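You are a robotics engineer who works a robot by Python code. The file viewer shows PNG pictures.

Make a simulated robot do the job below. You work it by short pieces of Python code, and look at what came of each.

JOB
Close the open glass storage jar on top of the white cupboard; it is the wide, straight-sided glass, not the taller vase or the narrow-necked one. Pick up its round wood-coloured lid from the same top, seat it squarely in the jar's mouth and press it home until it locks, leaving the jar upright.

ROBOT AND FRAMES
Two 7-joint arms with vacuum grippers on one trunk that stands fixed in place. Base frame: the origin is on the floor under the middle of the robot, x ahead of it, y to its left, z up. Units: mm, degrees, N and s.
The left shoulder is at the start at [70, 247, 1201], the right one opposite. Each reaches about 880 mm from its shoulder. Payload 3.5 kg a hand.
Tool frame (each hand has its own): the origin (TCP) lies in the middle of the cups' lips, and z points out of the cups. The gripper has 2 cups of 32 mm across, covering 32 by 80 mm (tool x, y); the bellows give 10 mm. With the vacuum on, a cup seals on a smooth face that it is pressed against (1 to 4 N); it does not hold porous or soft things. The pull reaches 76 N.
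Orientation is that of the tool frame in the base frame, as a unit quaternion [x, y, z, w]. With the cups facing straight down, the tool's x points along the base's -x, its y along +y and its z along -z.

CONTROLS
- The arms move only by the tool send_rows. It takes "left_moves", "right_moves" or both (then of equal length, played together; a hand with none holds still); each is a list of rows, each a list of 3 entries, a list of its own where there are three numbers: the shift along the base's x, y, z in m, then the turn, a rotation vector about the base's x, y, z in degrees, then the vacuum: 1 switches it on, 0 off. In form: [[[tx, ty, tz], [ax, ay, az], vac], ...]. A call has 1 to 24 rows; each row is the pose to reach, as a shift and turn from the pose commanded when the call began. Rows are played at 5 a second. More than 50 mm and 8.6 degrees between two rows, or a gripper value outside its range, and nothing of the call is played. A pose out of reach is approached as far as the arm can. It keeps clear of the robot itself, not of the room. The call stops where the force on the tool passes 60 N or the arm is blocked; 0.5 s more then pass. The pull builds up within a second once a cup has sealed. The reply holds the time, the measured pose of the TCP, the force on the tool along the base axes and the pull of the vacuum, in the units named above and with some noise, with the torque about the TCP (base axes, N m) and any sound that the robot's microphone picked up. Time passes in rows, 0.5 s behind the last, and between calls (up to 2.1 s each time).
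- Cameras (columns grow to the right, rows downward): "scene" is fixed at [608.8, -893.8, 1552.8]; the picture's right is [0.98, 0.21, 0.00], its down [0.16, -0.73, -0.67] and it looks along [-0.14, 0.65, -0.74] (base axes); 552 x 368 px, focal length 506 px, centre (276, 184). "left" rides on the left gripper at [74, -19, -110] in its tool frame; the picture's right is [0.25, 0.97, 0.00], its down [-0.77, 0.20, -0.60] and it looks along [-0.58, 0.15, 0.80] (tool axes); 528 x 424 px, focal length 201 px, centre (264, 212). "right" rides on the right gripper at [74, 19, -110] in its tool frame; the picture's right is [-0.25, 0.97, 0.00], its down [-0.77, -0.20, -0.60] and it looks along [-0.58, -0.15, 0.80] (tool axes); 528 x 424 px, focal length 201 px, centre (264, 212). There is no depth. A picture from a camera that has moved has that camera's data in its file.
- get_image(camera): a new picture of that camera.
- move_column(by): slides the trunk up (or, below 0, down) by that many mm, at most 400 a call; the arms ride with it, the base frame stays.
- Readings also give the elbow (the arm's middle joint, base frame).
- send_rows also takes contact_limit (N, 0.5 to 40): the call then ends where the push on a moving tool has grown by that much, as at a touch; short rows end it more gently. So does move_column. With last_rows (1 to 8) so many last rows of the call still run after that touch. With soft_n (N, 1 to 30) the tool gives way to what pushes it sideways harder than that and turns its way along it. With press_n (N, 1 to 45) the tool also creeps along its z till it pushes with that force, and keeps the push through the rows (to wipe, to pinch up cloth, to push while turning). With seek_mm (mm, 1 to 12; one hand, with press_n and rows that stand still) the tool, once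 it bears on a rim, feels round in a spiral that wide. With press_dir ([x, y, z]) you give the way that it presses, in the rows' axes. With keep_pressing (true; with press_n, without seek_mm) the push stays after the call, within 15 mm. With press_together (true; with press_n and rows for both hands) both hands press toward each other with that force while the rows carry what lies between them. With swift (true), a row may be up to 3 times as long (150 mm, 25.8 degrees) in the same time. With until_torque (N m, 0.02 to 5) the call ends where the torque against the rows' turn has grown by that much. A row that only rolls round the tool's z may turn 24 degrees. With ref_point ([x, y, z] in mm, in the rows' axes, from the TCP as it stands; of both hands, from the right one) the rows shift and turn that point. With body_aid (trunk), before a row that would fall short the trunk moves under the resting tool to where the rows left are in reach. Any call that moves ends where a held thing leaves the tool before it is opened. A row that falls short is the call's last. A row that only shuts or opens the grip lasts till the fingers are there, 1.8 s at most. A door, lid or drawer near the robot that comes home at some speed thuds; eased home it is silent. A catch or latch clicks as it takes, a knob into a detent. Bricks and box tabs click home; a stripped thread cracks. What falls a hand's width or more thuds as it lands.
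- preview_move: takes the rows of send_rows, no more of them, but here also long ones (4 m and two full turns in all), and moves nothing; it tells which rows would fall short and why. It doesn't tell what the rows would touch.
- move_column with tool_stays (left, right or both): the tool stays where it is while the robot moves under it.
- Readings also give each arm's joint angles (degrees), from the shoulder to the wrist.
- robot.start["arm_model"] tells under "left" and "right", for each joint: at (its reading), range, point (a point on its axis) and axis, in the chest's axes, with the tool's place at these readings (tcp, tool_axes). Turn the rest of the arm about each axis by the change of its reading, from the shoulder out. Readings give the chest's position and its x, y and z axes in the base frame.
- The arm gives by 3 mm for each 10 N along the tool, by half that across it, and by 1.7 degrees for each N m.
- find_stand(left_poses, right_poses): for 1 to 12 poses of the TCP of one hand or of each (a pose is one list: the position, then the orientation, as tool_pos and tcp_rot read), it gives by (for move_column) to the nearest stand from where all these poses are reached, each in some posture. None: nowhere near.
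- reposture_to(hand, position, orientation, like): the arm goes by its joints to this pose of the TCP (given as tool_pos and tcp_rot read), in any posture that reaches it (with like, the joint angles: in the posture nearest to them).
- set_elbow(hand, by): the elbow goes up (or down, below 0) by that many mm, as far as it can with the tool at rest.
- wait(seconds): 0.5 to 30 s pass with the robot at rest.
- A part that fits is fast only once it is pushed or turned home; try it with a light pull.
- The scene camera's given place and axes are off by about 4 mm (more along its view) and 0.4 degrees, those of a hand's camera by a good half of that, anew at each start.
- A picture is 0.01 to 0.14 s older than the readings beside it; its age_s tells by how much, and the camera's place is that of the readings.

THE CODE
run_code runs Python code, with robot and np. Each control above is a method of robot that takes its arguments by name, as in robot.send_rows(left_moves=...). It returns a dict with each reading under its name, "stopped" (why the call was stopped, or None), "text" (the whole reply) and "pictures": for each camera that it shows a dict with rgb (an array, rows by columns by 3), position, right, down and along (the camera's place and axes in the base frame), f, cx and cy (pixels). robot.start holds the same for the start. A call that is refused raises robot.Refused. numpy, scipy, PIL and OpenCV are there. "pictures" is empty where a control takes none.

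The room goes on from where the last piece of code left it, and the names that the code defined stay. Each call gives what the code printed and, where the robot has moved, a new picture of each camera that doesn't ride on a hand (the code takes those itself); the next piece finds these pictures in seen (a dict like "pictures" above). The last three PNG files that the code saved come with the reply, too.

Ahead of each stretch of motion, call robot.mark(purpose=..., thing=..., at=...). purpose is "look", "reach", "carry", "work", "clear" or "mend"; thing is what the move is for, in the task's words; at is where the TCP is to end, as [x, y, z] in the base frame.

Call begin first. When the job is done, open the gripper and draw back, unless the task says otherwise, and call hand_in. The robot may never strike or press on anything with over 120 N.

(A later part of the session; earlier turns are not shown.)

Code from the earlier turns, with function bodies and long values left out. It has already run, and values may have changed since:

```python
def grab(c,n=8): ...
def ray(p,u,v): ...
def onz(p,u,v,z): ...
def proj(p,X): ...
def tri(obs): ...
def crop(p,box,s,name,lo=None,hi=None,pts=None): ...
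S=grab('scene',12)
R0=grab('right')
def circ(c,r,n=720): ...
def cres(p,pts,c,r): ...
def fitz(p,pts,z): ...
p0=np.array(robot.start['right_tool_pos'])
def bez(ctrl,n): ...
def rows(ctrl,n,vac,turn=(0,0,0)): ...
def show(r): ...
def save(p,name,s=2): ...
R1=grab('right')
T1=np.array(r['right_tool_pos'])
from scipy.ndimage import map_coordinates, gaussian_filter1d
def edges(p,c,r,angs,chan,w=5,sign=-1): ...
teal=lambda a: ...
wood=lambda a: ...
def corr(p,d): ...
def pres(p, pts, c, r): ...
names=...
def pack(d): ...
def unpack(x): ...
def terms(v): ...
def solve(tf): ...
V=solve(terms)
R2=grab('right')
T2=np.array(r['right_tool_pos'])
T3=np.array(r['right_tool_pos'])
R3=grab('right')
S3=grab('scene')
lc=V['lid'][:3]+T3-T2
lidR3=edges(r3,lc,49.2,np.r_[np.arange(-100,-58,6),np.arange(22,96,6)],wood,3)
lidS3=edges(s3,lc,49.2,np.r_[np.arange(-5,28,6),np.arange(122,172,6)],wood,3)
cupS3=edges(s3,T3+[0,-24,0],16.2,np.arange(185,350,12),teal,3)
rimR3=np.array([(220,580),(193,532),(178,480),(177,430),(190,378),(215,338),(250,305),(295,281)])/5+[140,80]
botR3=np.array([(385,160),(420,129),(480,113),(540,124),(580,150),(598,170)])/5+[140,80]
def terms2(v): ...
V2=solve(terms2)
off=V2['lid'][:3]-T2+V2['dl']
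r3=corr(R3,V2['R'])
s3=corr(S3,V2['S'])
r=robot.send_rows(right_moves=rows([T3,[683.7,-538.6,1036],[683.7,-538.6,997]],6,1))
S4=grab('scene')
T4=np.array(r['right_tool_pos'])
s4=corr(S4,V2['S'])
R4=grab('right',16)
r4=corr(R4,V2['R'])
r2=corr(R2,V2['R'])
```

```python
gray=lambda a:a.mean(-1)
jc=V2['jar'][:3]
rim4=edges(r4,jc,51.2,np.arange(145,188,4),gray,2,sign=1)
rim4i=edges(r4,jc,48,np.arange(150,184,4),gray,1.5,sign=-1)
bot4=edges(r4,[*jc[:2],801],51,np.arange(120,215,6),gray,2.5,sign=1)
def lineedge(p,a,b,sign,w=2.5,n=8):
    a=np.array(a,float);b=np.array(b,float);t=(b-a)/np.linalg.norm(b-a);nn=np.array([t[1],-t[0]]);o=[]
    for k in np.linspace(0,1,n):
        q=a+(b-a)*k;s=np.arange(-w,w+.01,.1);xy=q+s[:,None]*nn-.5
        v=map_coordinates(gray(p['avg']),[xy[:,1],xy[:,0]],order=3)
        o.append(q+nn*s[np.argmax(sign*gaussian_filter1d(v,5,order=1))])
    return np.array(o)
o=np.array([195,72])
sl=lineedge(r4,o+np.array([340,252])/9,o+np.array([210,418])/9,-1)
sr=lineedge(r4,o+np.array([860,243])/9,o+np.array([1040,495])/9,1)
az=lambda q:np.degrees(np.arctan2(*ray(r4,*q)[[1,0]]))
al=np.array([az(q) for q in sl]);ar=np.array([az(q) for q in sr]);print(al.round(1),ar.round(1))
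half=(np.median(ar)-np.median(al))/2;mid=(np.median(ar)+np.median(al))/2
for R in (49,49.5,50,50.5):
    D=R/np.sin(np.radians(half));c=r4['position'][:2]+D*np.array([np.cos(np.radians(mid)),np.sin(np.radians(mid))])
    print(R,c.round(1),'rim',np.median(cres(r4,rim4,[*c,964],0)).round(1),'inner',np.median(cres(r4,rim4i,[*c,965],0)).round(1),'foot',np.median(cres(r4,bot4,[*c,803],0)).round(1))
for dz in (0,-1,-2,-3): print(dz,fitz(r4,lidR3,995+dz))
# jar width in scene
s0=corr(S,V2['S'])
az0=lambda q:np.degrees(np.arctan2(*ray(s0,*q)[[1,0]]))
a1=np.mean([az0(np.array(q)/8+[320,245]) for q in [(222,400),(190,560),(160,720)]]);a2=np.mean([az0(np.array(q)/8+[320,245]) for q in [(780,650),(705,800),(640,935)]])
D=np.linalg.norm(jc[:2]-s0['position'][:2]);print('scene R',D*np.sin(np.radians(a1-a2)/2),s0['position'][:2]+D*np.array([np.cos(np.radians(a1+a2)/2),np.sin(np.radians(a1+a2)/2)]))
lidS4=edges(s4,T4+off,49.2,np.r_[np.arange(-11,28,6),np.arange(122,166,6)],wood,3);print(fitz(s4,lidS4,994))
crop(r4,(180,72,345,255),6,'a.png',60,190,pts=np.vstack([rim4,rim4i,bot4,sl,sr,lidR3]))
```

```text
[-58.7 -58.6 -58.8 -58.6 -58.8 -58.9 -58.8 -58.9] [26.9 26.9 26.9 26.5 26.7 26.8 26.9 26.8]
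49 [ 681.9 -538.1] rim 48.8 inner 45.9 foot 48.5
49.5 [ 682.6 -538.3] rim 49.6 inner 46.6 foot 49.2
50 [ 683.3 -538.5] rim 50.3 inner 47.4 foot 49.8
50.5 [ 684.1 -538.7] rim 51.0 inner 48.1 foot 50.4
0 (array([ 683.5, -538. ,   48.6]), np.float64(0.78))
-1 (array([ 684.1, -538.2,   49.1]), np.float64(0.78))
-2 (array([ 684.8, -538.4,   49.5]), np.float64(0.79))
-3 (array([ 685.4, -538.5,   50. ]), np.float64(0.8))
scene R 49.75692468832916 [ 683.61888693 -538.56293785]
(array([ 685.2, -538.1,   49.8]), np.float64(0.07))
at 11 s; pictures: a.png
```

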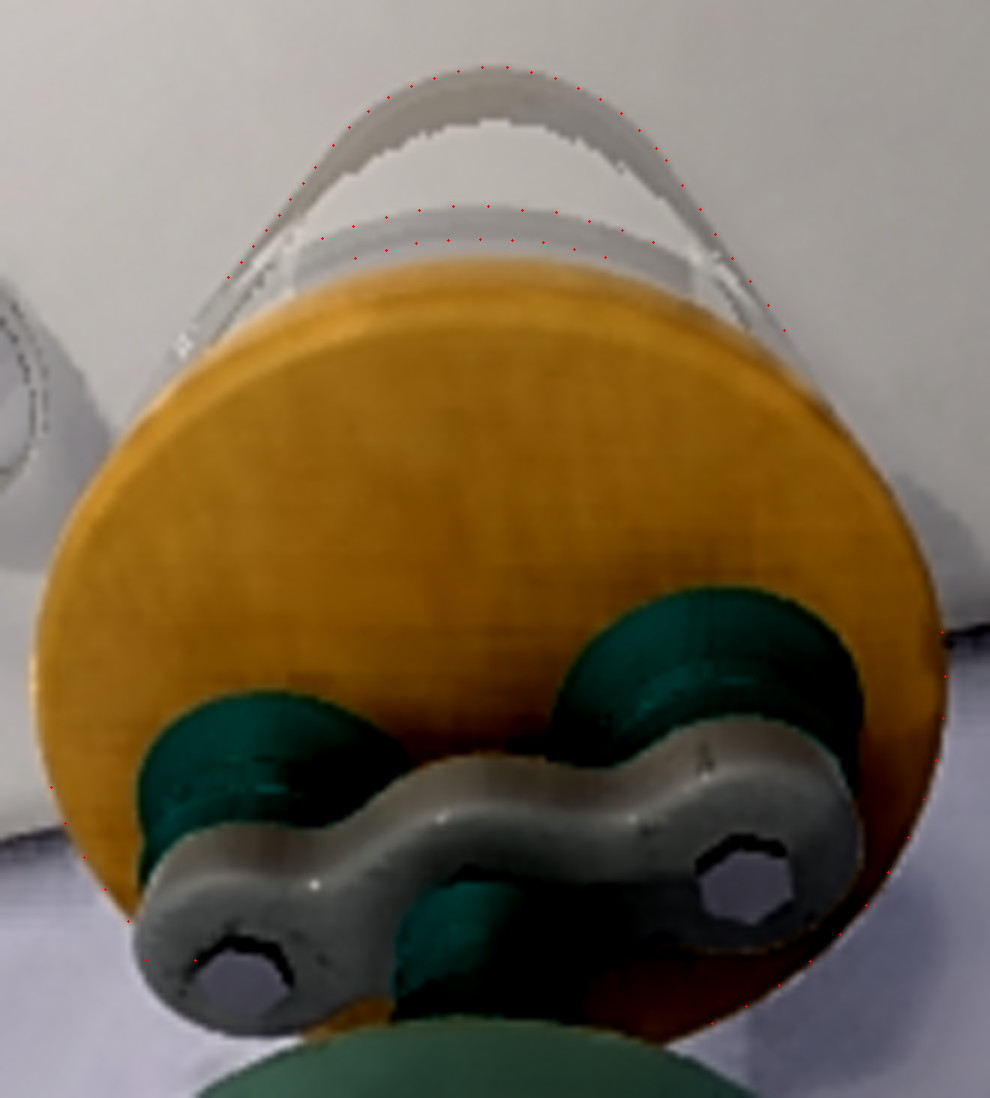

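```python
pv=robot.preview_move(right_moves=[[[-.0014,-.0003,-z],[0,0,0],1] for z in (.015,.03,.045)]);print(pv['text'])
if 'every row' in pv['text']:
    robot.mark(purpose='carry',thing='round wood-coloured lid',at=[682.8,-538.3,982])
    mv=[[[-.0014,-.0003,-.002*i],[0,0,0],1] for i in range(1,12)]
    r=robot.send_rows(right_moves=mv,contact_limit=5);show(r)
    R5=grab('right');S5=grab('scene');T5=np.array(r['right_tool_pos'])
    crop(R5,(160,60,350,260),5,'a.png',40,190);crop(S5,(330,215,440,368),7,'b.png',60,200)
```

```text
every row is in reach
time_s: 13.8
right_tool_pos: [683.6, -538.1, 981.8]
right_tcp_rot: [0.001, 1.0, 0.0, 0.001]
right_contact_force: [0.8, -0.8, -0.4]
right_torque: [-0.06, 0.01, -0.01]
right_pull: 75.4
right_joint angles: [102.4, 25.8, -13.3, 28.4, -24.5, -71.3, -4.4]
right_elbow: [388.1, -407.4, 1242.2]
right joints allow a turn about the tool's z of: [230.0, -180.0]
trunk travel left (down, up): [-698.0, 142.0]
chest position: [0.3, 0.3, 1202.7]
stopped in row 11 (right hand): the force on the tool changed by as much as was asked; the commanded pose now lies on the row's line, as far along as the tool got
at 14 s; pictures: scene, a.png, b.png
```

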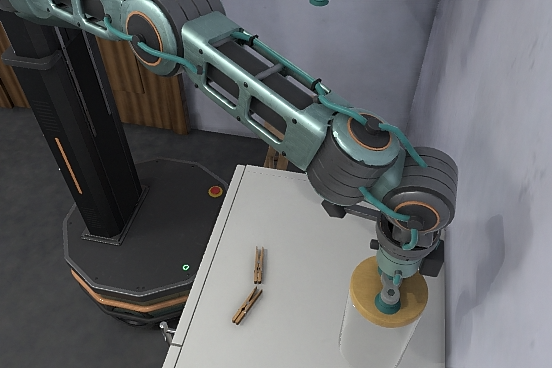

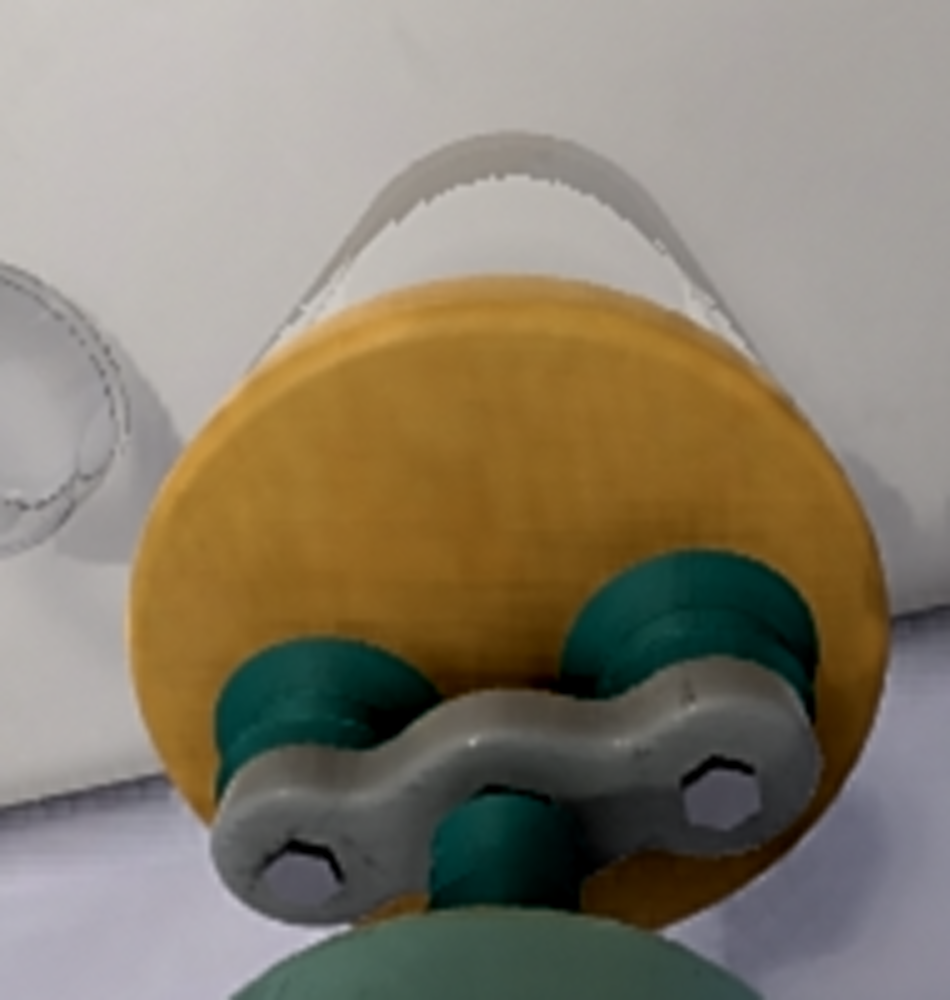

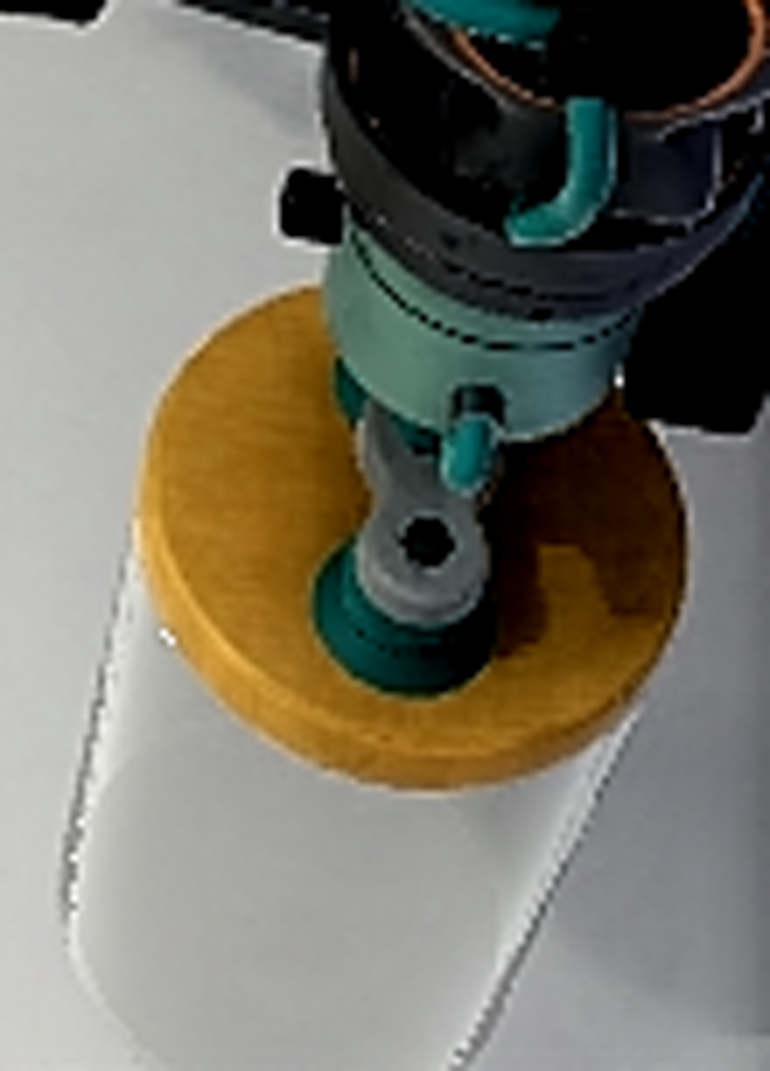

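```python
robot.mark(purpose='work',thing='round wood-coloured lid',at=[683.5,-538.2,978])
r=robot.send_rows(right_moves=[[[0,0,0],[0,0,0],1]]*8,press_n=38);show(r)
R6=grab('right');S6=grab('scene');T6=np.array(r['right_tool_pos'])
crop(R6,(160,60,350,260),5,'a.png',40,190);crop(S6,(330,215,440,368),7,'b.png',60,200)
```

```text
time_s: 16.0
right_tool_pos: [682.9, -536.9, 974.4]
right_tcp_rot: [0.0, 1.0, -0.002, 0.005]
right_contact_force: [4.7, -5.7, 33.1]
right_mean force: [3.61, -4.76, 26.82]
right_torque: [0.12, 0.23, 0.04]
right_pull: 75.8
right_joint angles: [100.6, 26.0, -12.1, 26.5, -23.5, -71.2, -5.2]
right_elbow: [391.1, -408.1, 1233.8]
right joints allow a turn about the tool's z of: [230.0, -180.0]
trunk travel left (down, up): [-698.0, 142.0]
chest position: [-2.5, 2.9, 1201.8]
heard: snap
at 16 s; pictures: scene, a.png, b.png
```

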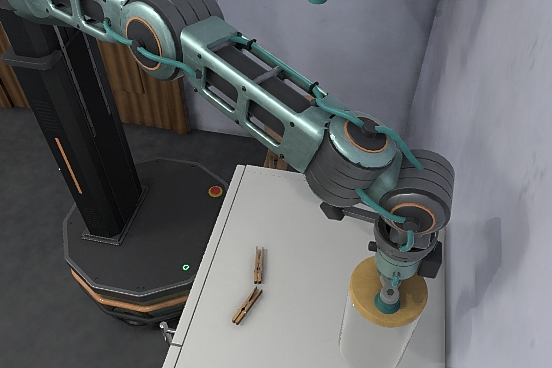

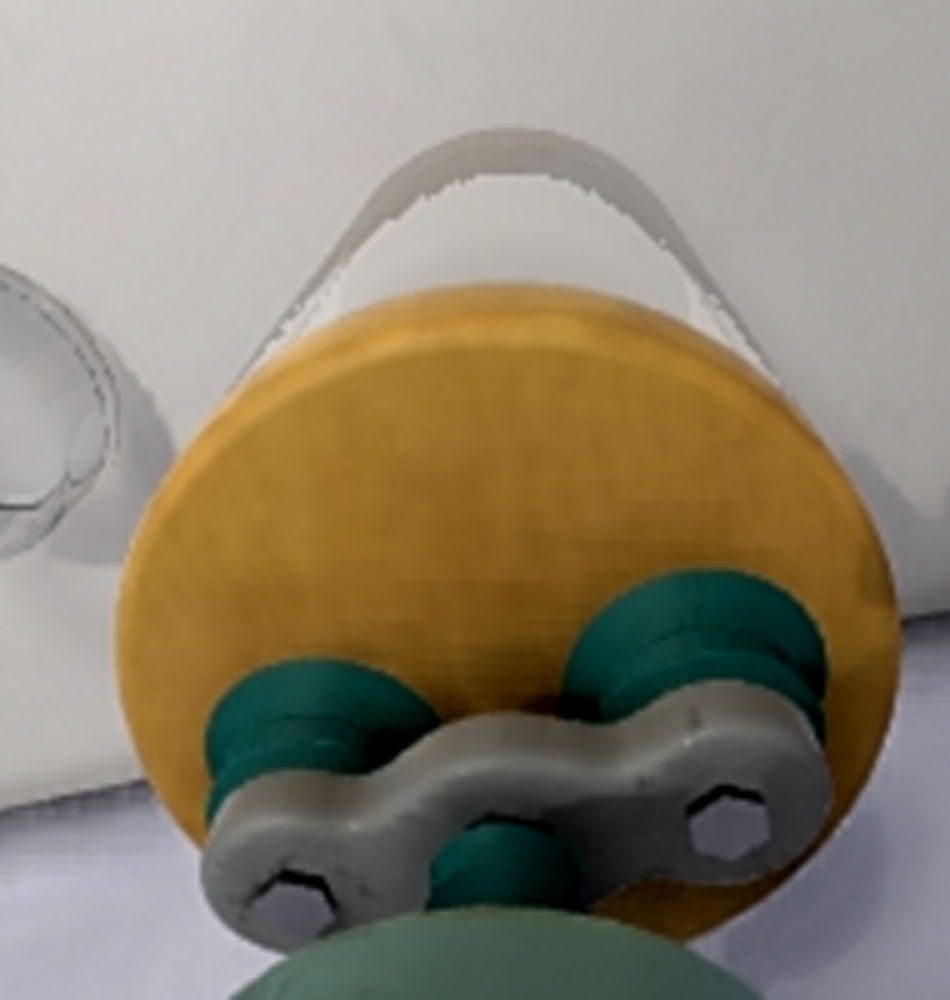

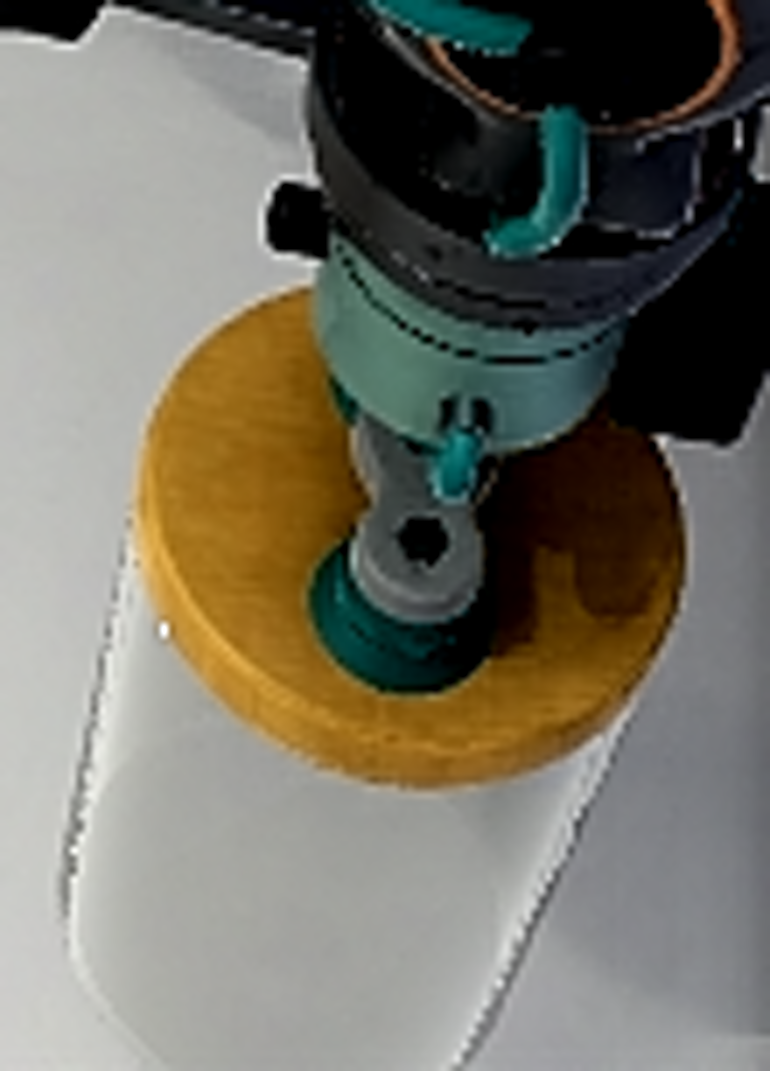

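```python
robot.mark(purpose='work',thing='round wood-coloured lid',at=[683.5,-538.2,982])
r=robot.send_rows(right_moves=[[[0,0,z/1000],[0,0,0],1] for z in (3,8,13,16.5,18.5,18.5,18.5)]);show(r)
```

```text
time_s: 17.4
right_tool_pos: [681.9, -538.9, 973.9]
right_tcp_rot: [0.001, 1.0, 0.0, 0.0]
right_contact_force: [-1.0, 0.4, -1.4]
right_mean force: [-0.32, -0.23, -1.78]
right_torque: [0.05, -0.02, 0.01]
right_pull: 75.8
right_joint angles: [102.1, 25.7, -13.4, 29.0, -24.3, -70.4, -4.7]
right_elbow: [389.2, -406.6, 1240.1]
right joints allow a turn about the tool's z of: [230.0, -180.0]
trunk travel left (down, up): [-698.0, 142.0]
chest position: [-0.8, -1.0, 1201.9]
at 17 s; pictures: scene
```

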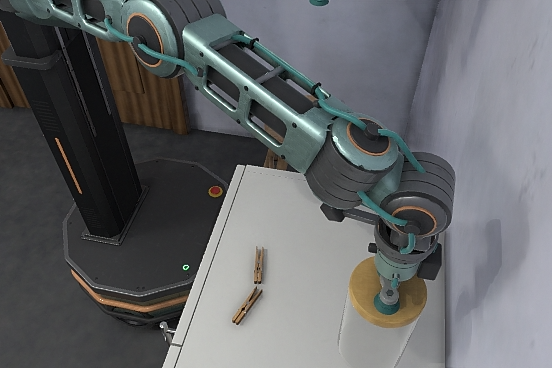

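```python
R7=grab('right');S7=grab('scene');T7=np.array(r['right_tool_pos'])
for Sx,Rx,T in [(S5,R5,T5),(S6,R6,T6),(S7,R7,T7)]:
    sx=corr(Sx,V2['S'])
    e=edges(sx,[683.5,-538.3,979],49.5,np.r_[np.arange(-11,22,4),np.arange(122,166,4)],wood,3)
    rx=corr(Rx,V2['R'])
    e2=edges(rx,[683.5,-538.3,979],49.5,np.r_[np.arange(-100,-72,4),np.arange(22,76,4)],wood,5)
    print(T,rx['position'].round(1),[(z,fitz(sx,e,z)[0]) for z in (976,978,980)],[(z,fitz(rx,e2,z)[0]) for z in (976,978,980)],sep='\n  ')
crop(R7,(160,60,350,260),5,'a.png',40,190);crop(S7,(330,215,440,368),7,'b.png',60,200)
```

```text
[ 683.6 -538.1  981.8]
  [ 610.3 -518.3 1089.6]
  [(976, array([ 683.3, -536.4,   50. ])), (978, array([ 683. , -537.7,   49.8])), (980, array([ 682.8, -538.9,   49.6]))]
  [(976, array([ 684.5, -539.2,   50.4])), (978, array([ 683.2, -538.9,   49.5])), (980, array([ 681.9, -538.5,   48.6]))]
[ 682.9 -536.9  974.4]
  [ 610.1 -517.1 1084.6]
  [(976, array([ 682.9, -536.2,   49.8])), (978, array([ 682.7, -537.4,   49.6])), (980, array([ 682.4, -538.7,   49.5]))]
  [(976, array([ 685.9, -538.2,   50.7])), (978, array([ 684.5, -537.8,   49.8])), (980, array([ 683.1, -537.4,   48.9]))]
[ 681.9 -538.9  973.9]
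  [ 610.3 -519.1 1083.6]
  [(976, array([ 682.1, -537.2,   49.8])), (978, array([ 681.9, -538.4,   49.7])), (980, array([ 681.6, -539.6,   49.5]))]
  [(976, array([ 685.1, -540.2,   50.4])), (978, array([ 683.7, -539.8,   49.5])), (980, array([ 682.3, -539.4,   48.6]))]
at 17 s; pictures: a.png, b.png
```

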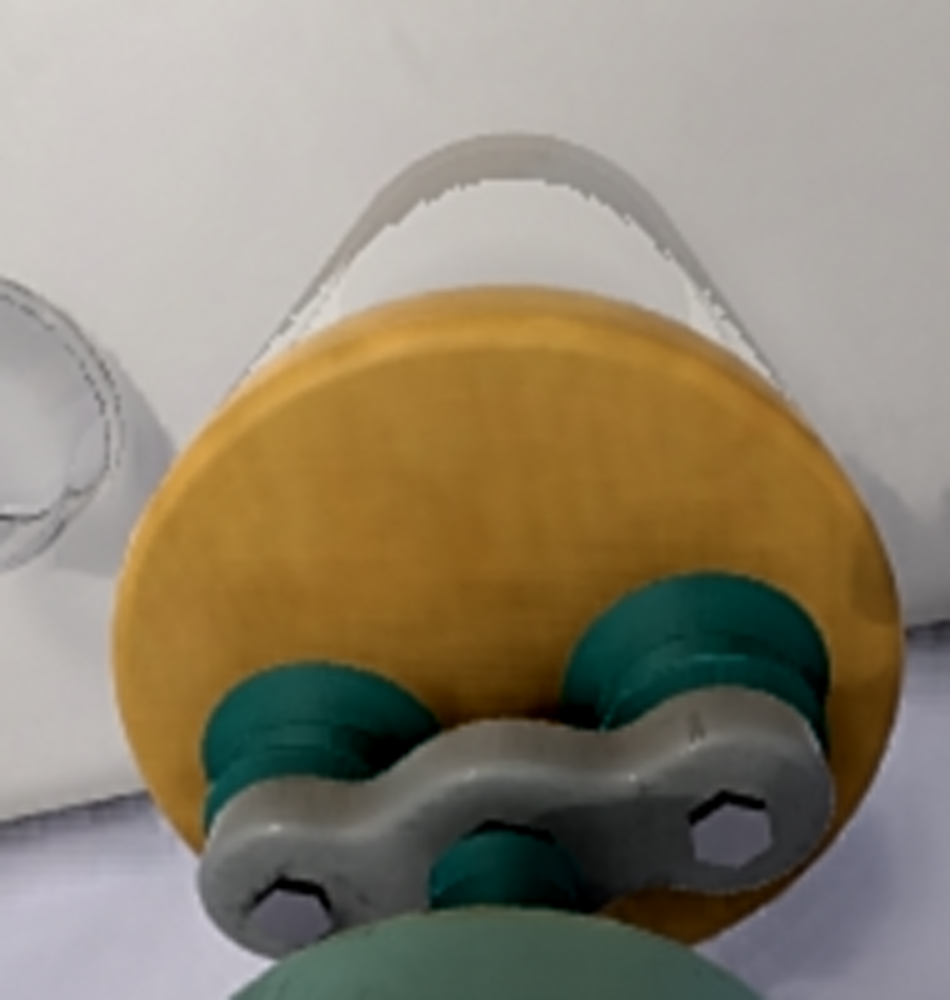

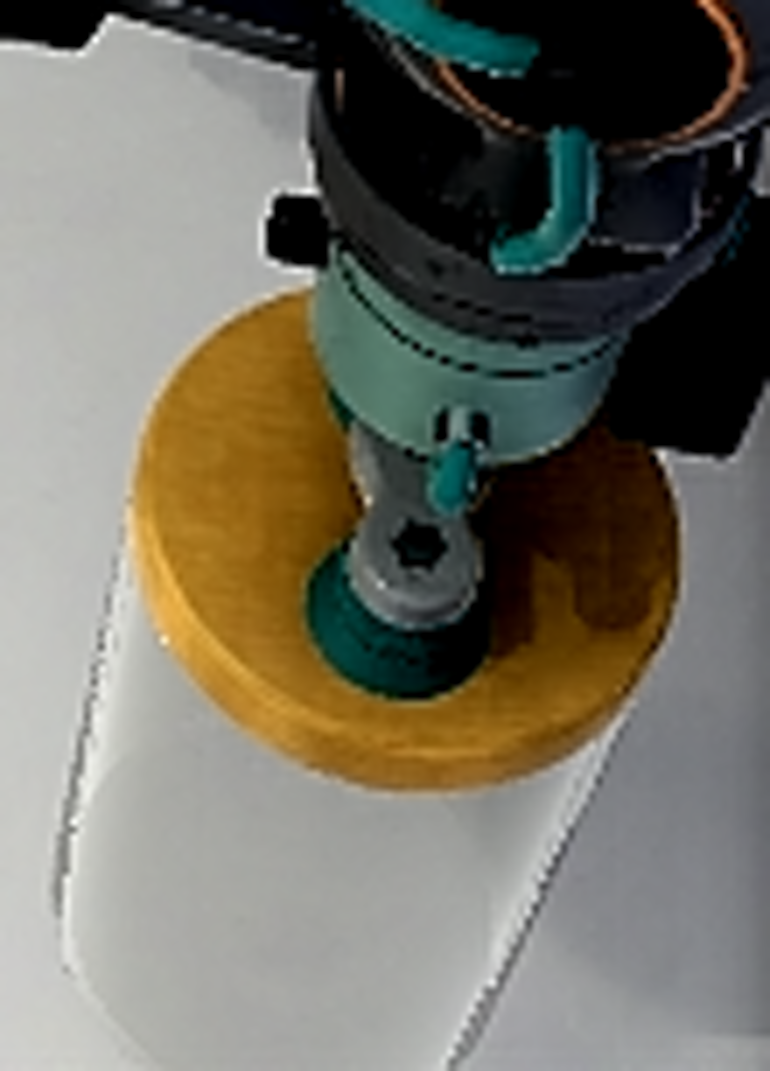

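```python
robot.mark(purpose='work',thing='round wood-coloured lid',at=[682.5,-538.8,977])
r=robot.send_rows(right_moves=[[[0,0,z/1000],[0,0,0],1] for z in (1,2,3,3,3,3)]);show(r)
R8=grab('right');S8=grab('scene');T8=np.array(r['right_tool_pos'])
crop(R8,(160,60,350,260),5,'a.png',40,190);crop(S8,(330,215,440,368),7,'b.png',60,200)
for Rx in (R5,R6,R7,R8):
    g=gray(Rx['avg'])[:,260:266].mean(1);w=wood(Rx['avg'])[:,260:266].mean(1)
    y=np.arange(75,125,.05)
    from scipy.interpolate import CubicSpline
    dg=CubicSpline(np.arange(424),g)(y,1);dw=CubicSpline(np.arange(424),w)(y,1)
    print('foot',round(y[np.argmin(np.where(y<92,dg,0))],2),'lid',round(y[np.argmax(dw)],2),Rx['position'])
```

```text
time_s: 18.7
right_tool_pos: [681.7, -538.2, 974.7]
right_tcp_rot: [0.0, 1.0, 0.0, 0.0]
right_contact_force: [0.0, -0.2, -3.3]
right_mean force: [-0.25, 0.04, -4.08]
right_torque: [-0.01, 0.01, 0.02]
right_pull: 75.6
right_joint angles: [102.0, 25.8, -13.1, 28.5, -24.1, -70.8, -4.8]
right_elbow: [389.2, -406.6, 1240.1]
right joints allow a turn about the tool's z of: [230.0, -180.0]
trunk travel left (down, up): [-698.0, 142.0]
chest position: [-0.4, -1.3, 1202.0]
foot 85.75 lid 114.55 [ 607.9 -517.8 1089.8]
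foot 85.3 lid 116.5 [ 607.7 -516.6 1084.8]
foot 86.35 lid 116.8 [ 607.9 -518.6 1083.8]
foot 85.75 lid 116.55 [ 609.7 -518.  1083.6]
at 19 s; pictures: scene, a.png, b.png
```

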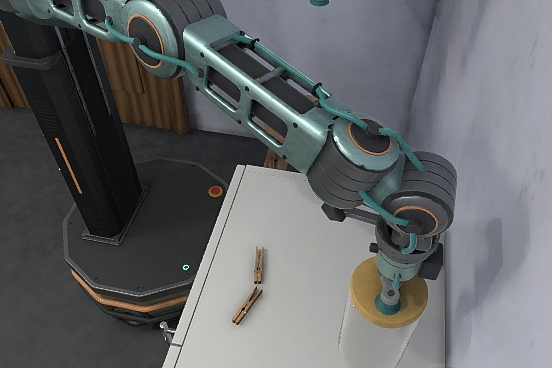

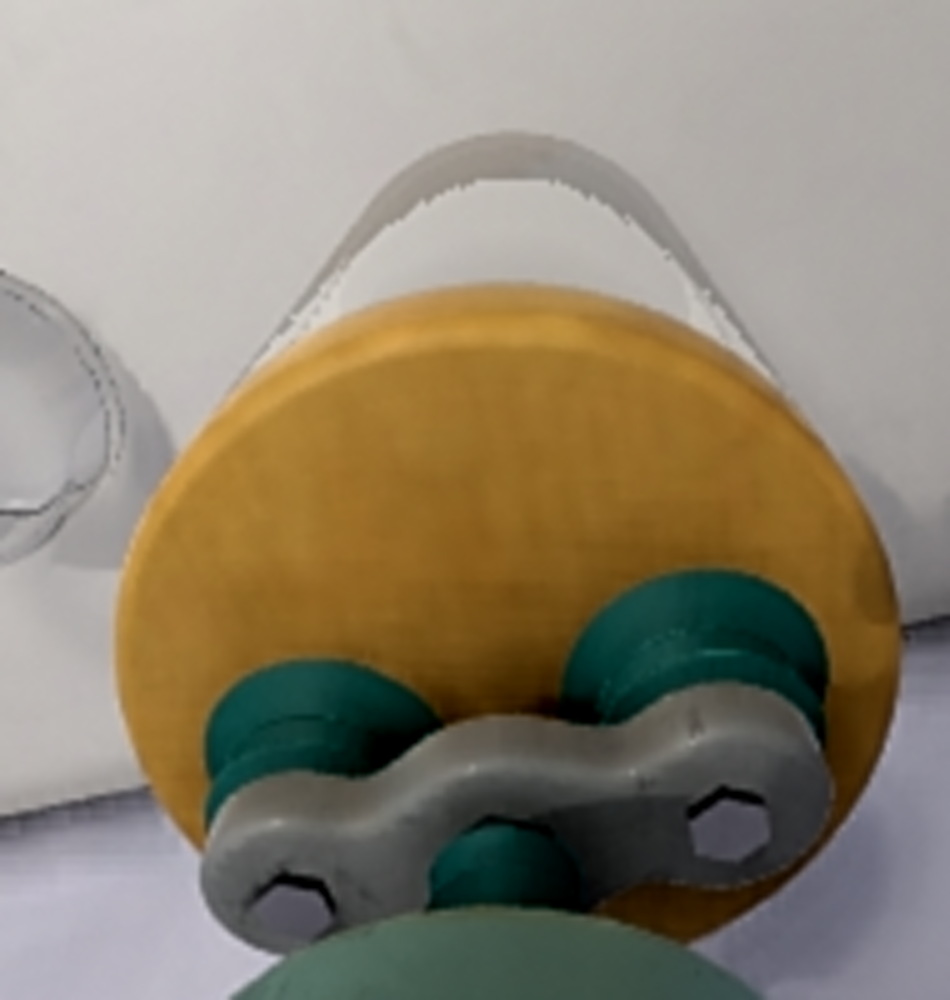

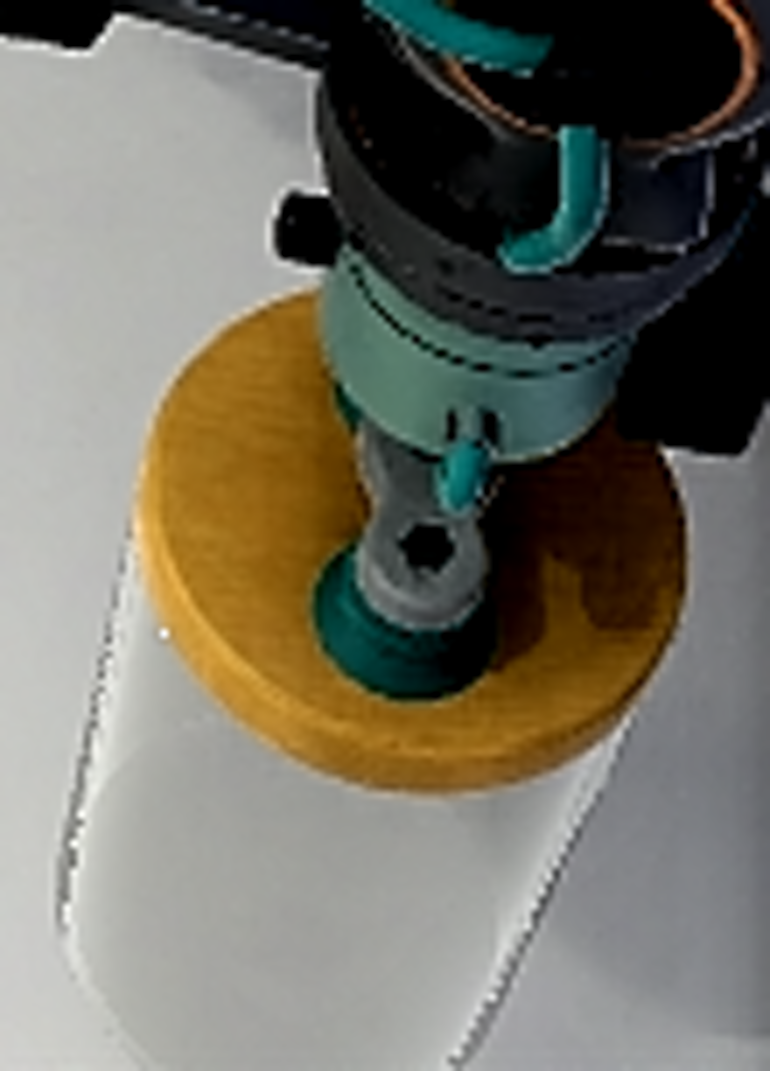

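```python
robot.mark(purpose='clear',thing='round wood-coloured lid',at=[540,-470,1090])
r=robot.send_rows(right_moves=[[[0,0,z/1000],[0,0,0],v] for z,v in ((-2,1),(-4,1),(-4,0),(-3,0))]);show(r)
if r['right_pull']<3:
    T=np.array(r['right_tool_pos'])
    r=robot.send_rows(right_moves=rows([T,T+[0,0,70],[660,-528,1090],[540,-470,1090]],11,0));show(r)
    R9=grab('right');S9=grab('scene');save(R9,'a.png');crop(S9,(330,215,440,368),7,'b.png',60,200)
```

```text
time_s: 20.0
right_tool_pos: [681.3, -538.3, 974.9]
right_tcp_rot: [0.0, 1.0, 0.0, 0.001]
right_contact_force: [-0.6, 1.5, 3.0]
right_torque: [-0.02, -0.04, 0.0]
right_pull: 0.1
right_joint angles: [101.9, 25.8, -13.1, 28.4, -24.0, -70.8, -4.9]
right_elbow: [388.1, -410.0, 1239.7]
right joints allow a turn about the tool's z of: [230.0, -180.0]
trunk travel left (down, up): [-698.0, 142.0]
chest position: [-1.2, -1.0, 1202.0]
time_s: 22.7
right_tool_pos: [541.6, -471.0, 1090.4]
right_tcp_rot: [0.001, 1.0, 0.0, 0.0]
right_contact_force: [0.3, 0.4, 0.6]
right_torque: [0.01, 0.0, 0.01]
right_pull: 0.0
right_joint angles: [137.9, 4.8, -40.0, 89.6, -35.0, -48.0, -6.7]
right_elbow: [323.9, -294.8, 1447.0]
right joints allow a turn about the tool's z of: [230.0, -180.0]
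trunk travel left (down, up): [-698.0, 142.0]
chest position: [-0.6, -1.2, 1201.4]
at 23 s; pictures: scene, a.png, b.png
```

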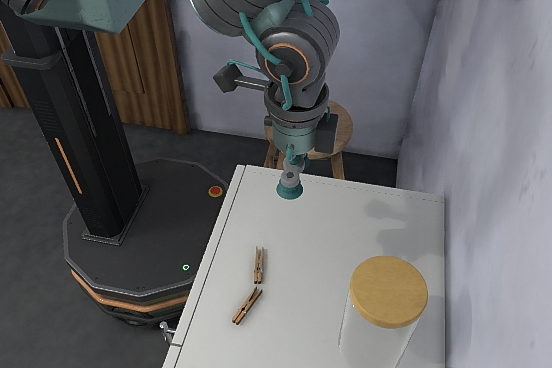

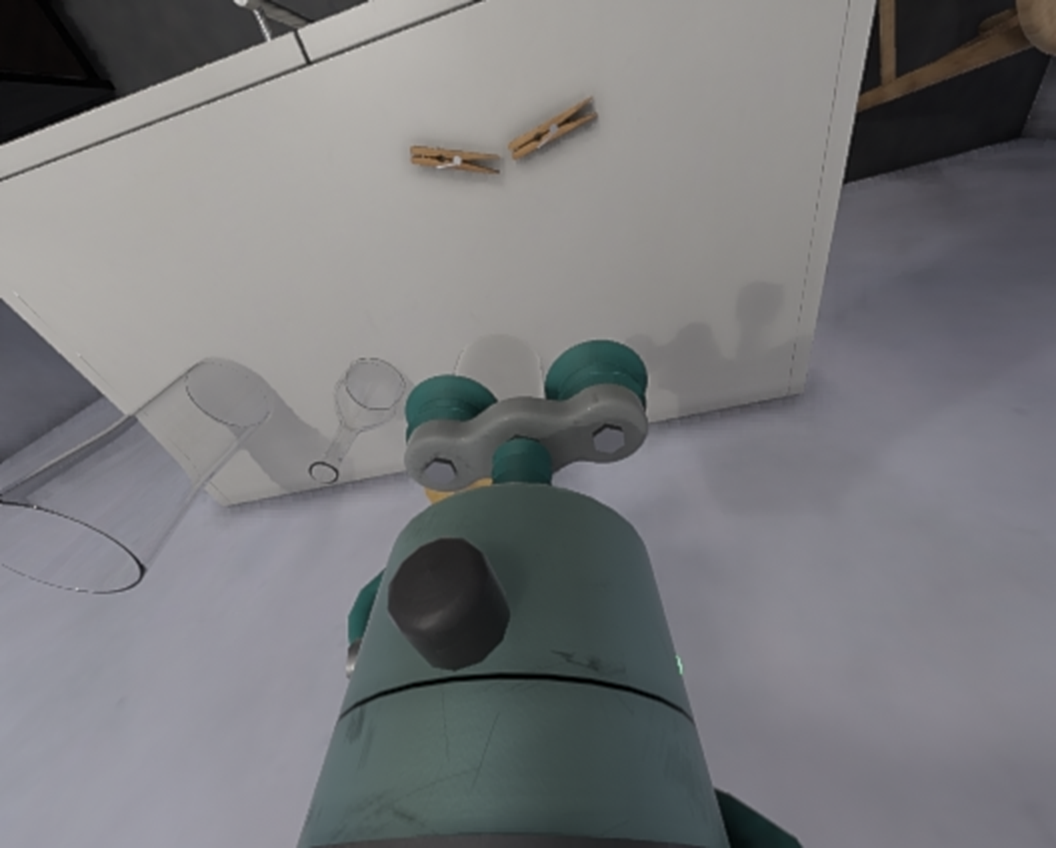

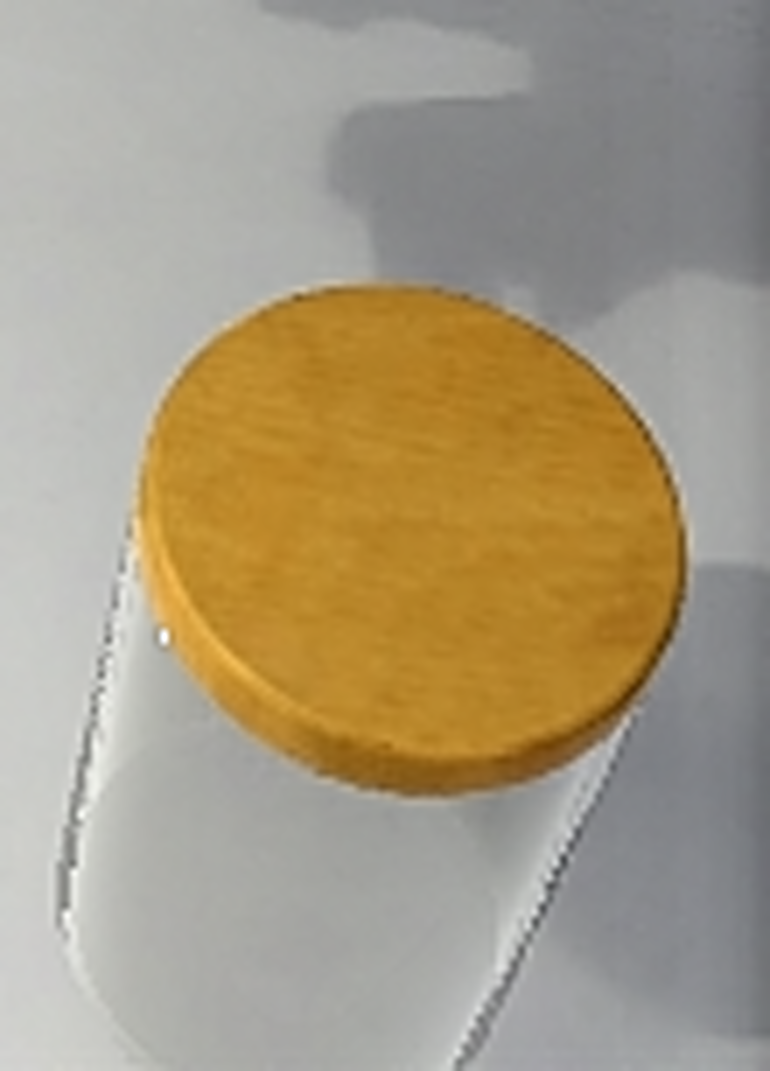

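Request:
hand_in()

```text
Handed in.
```

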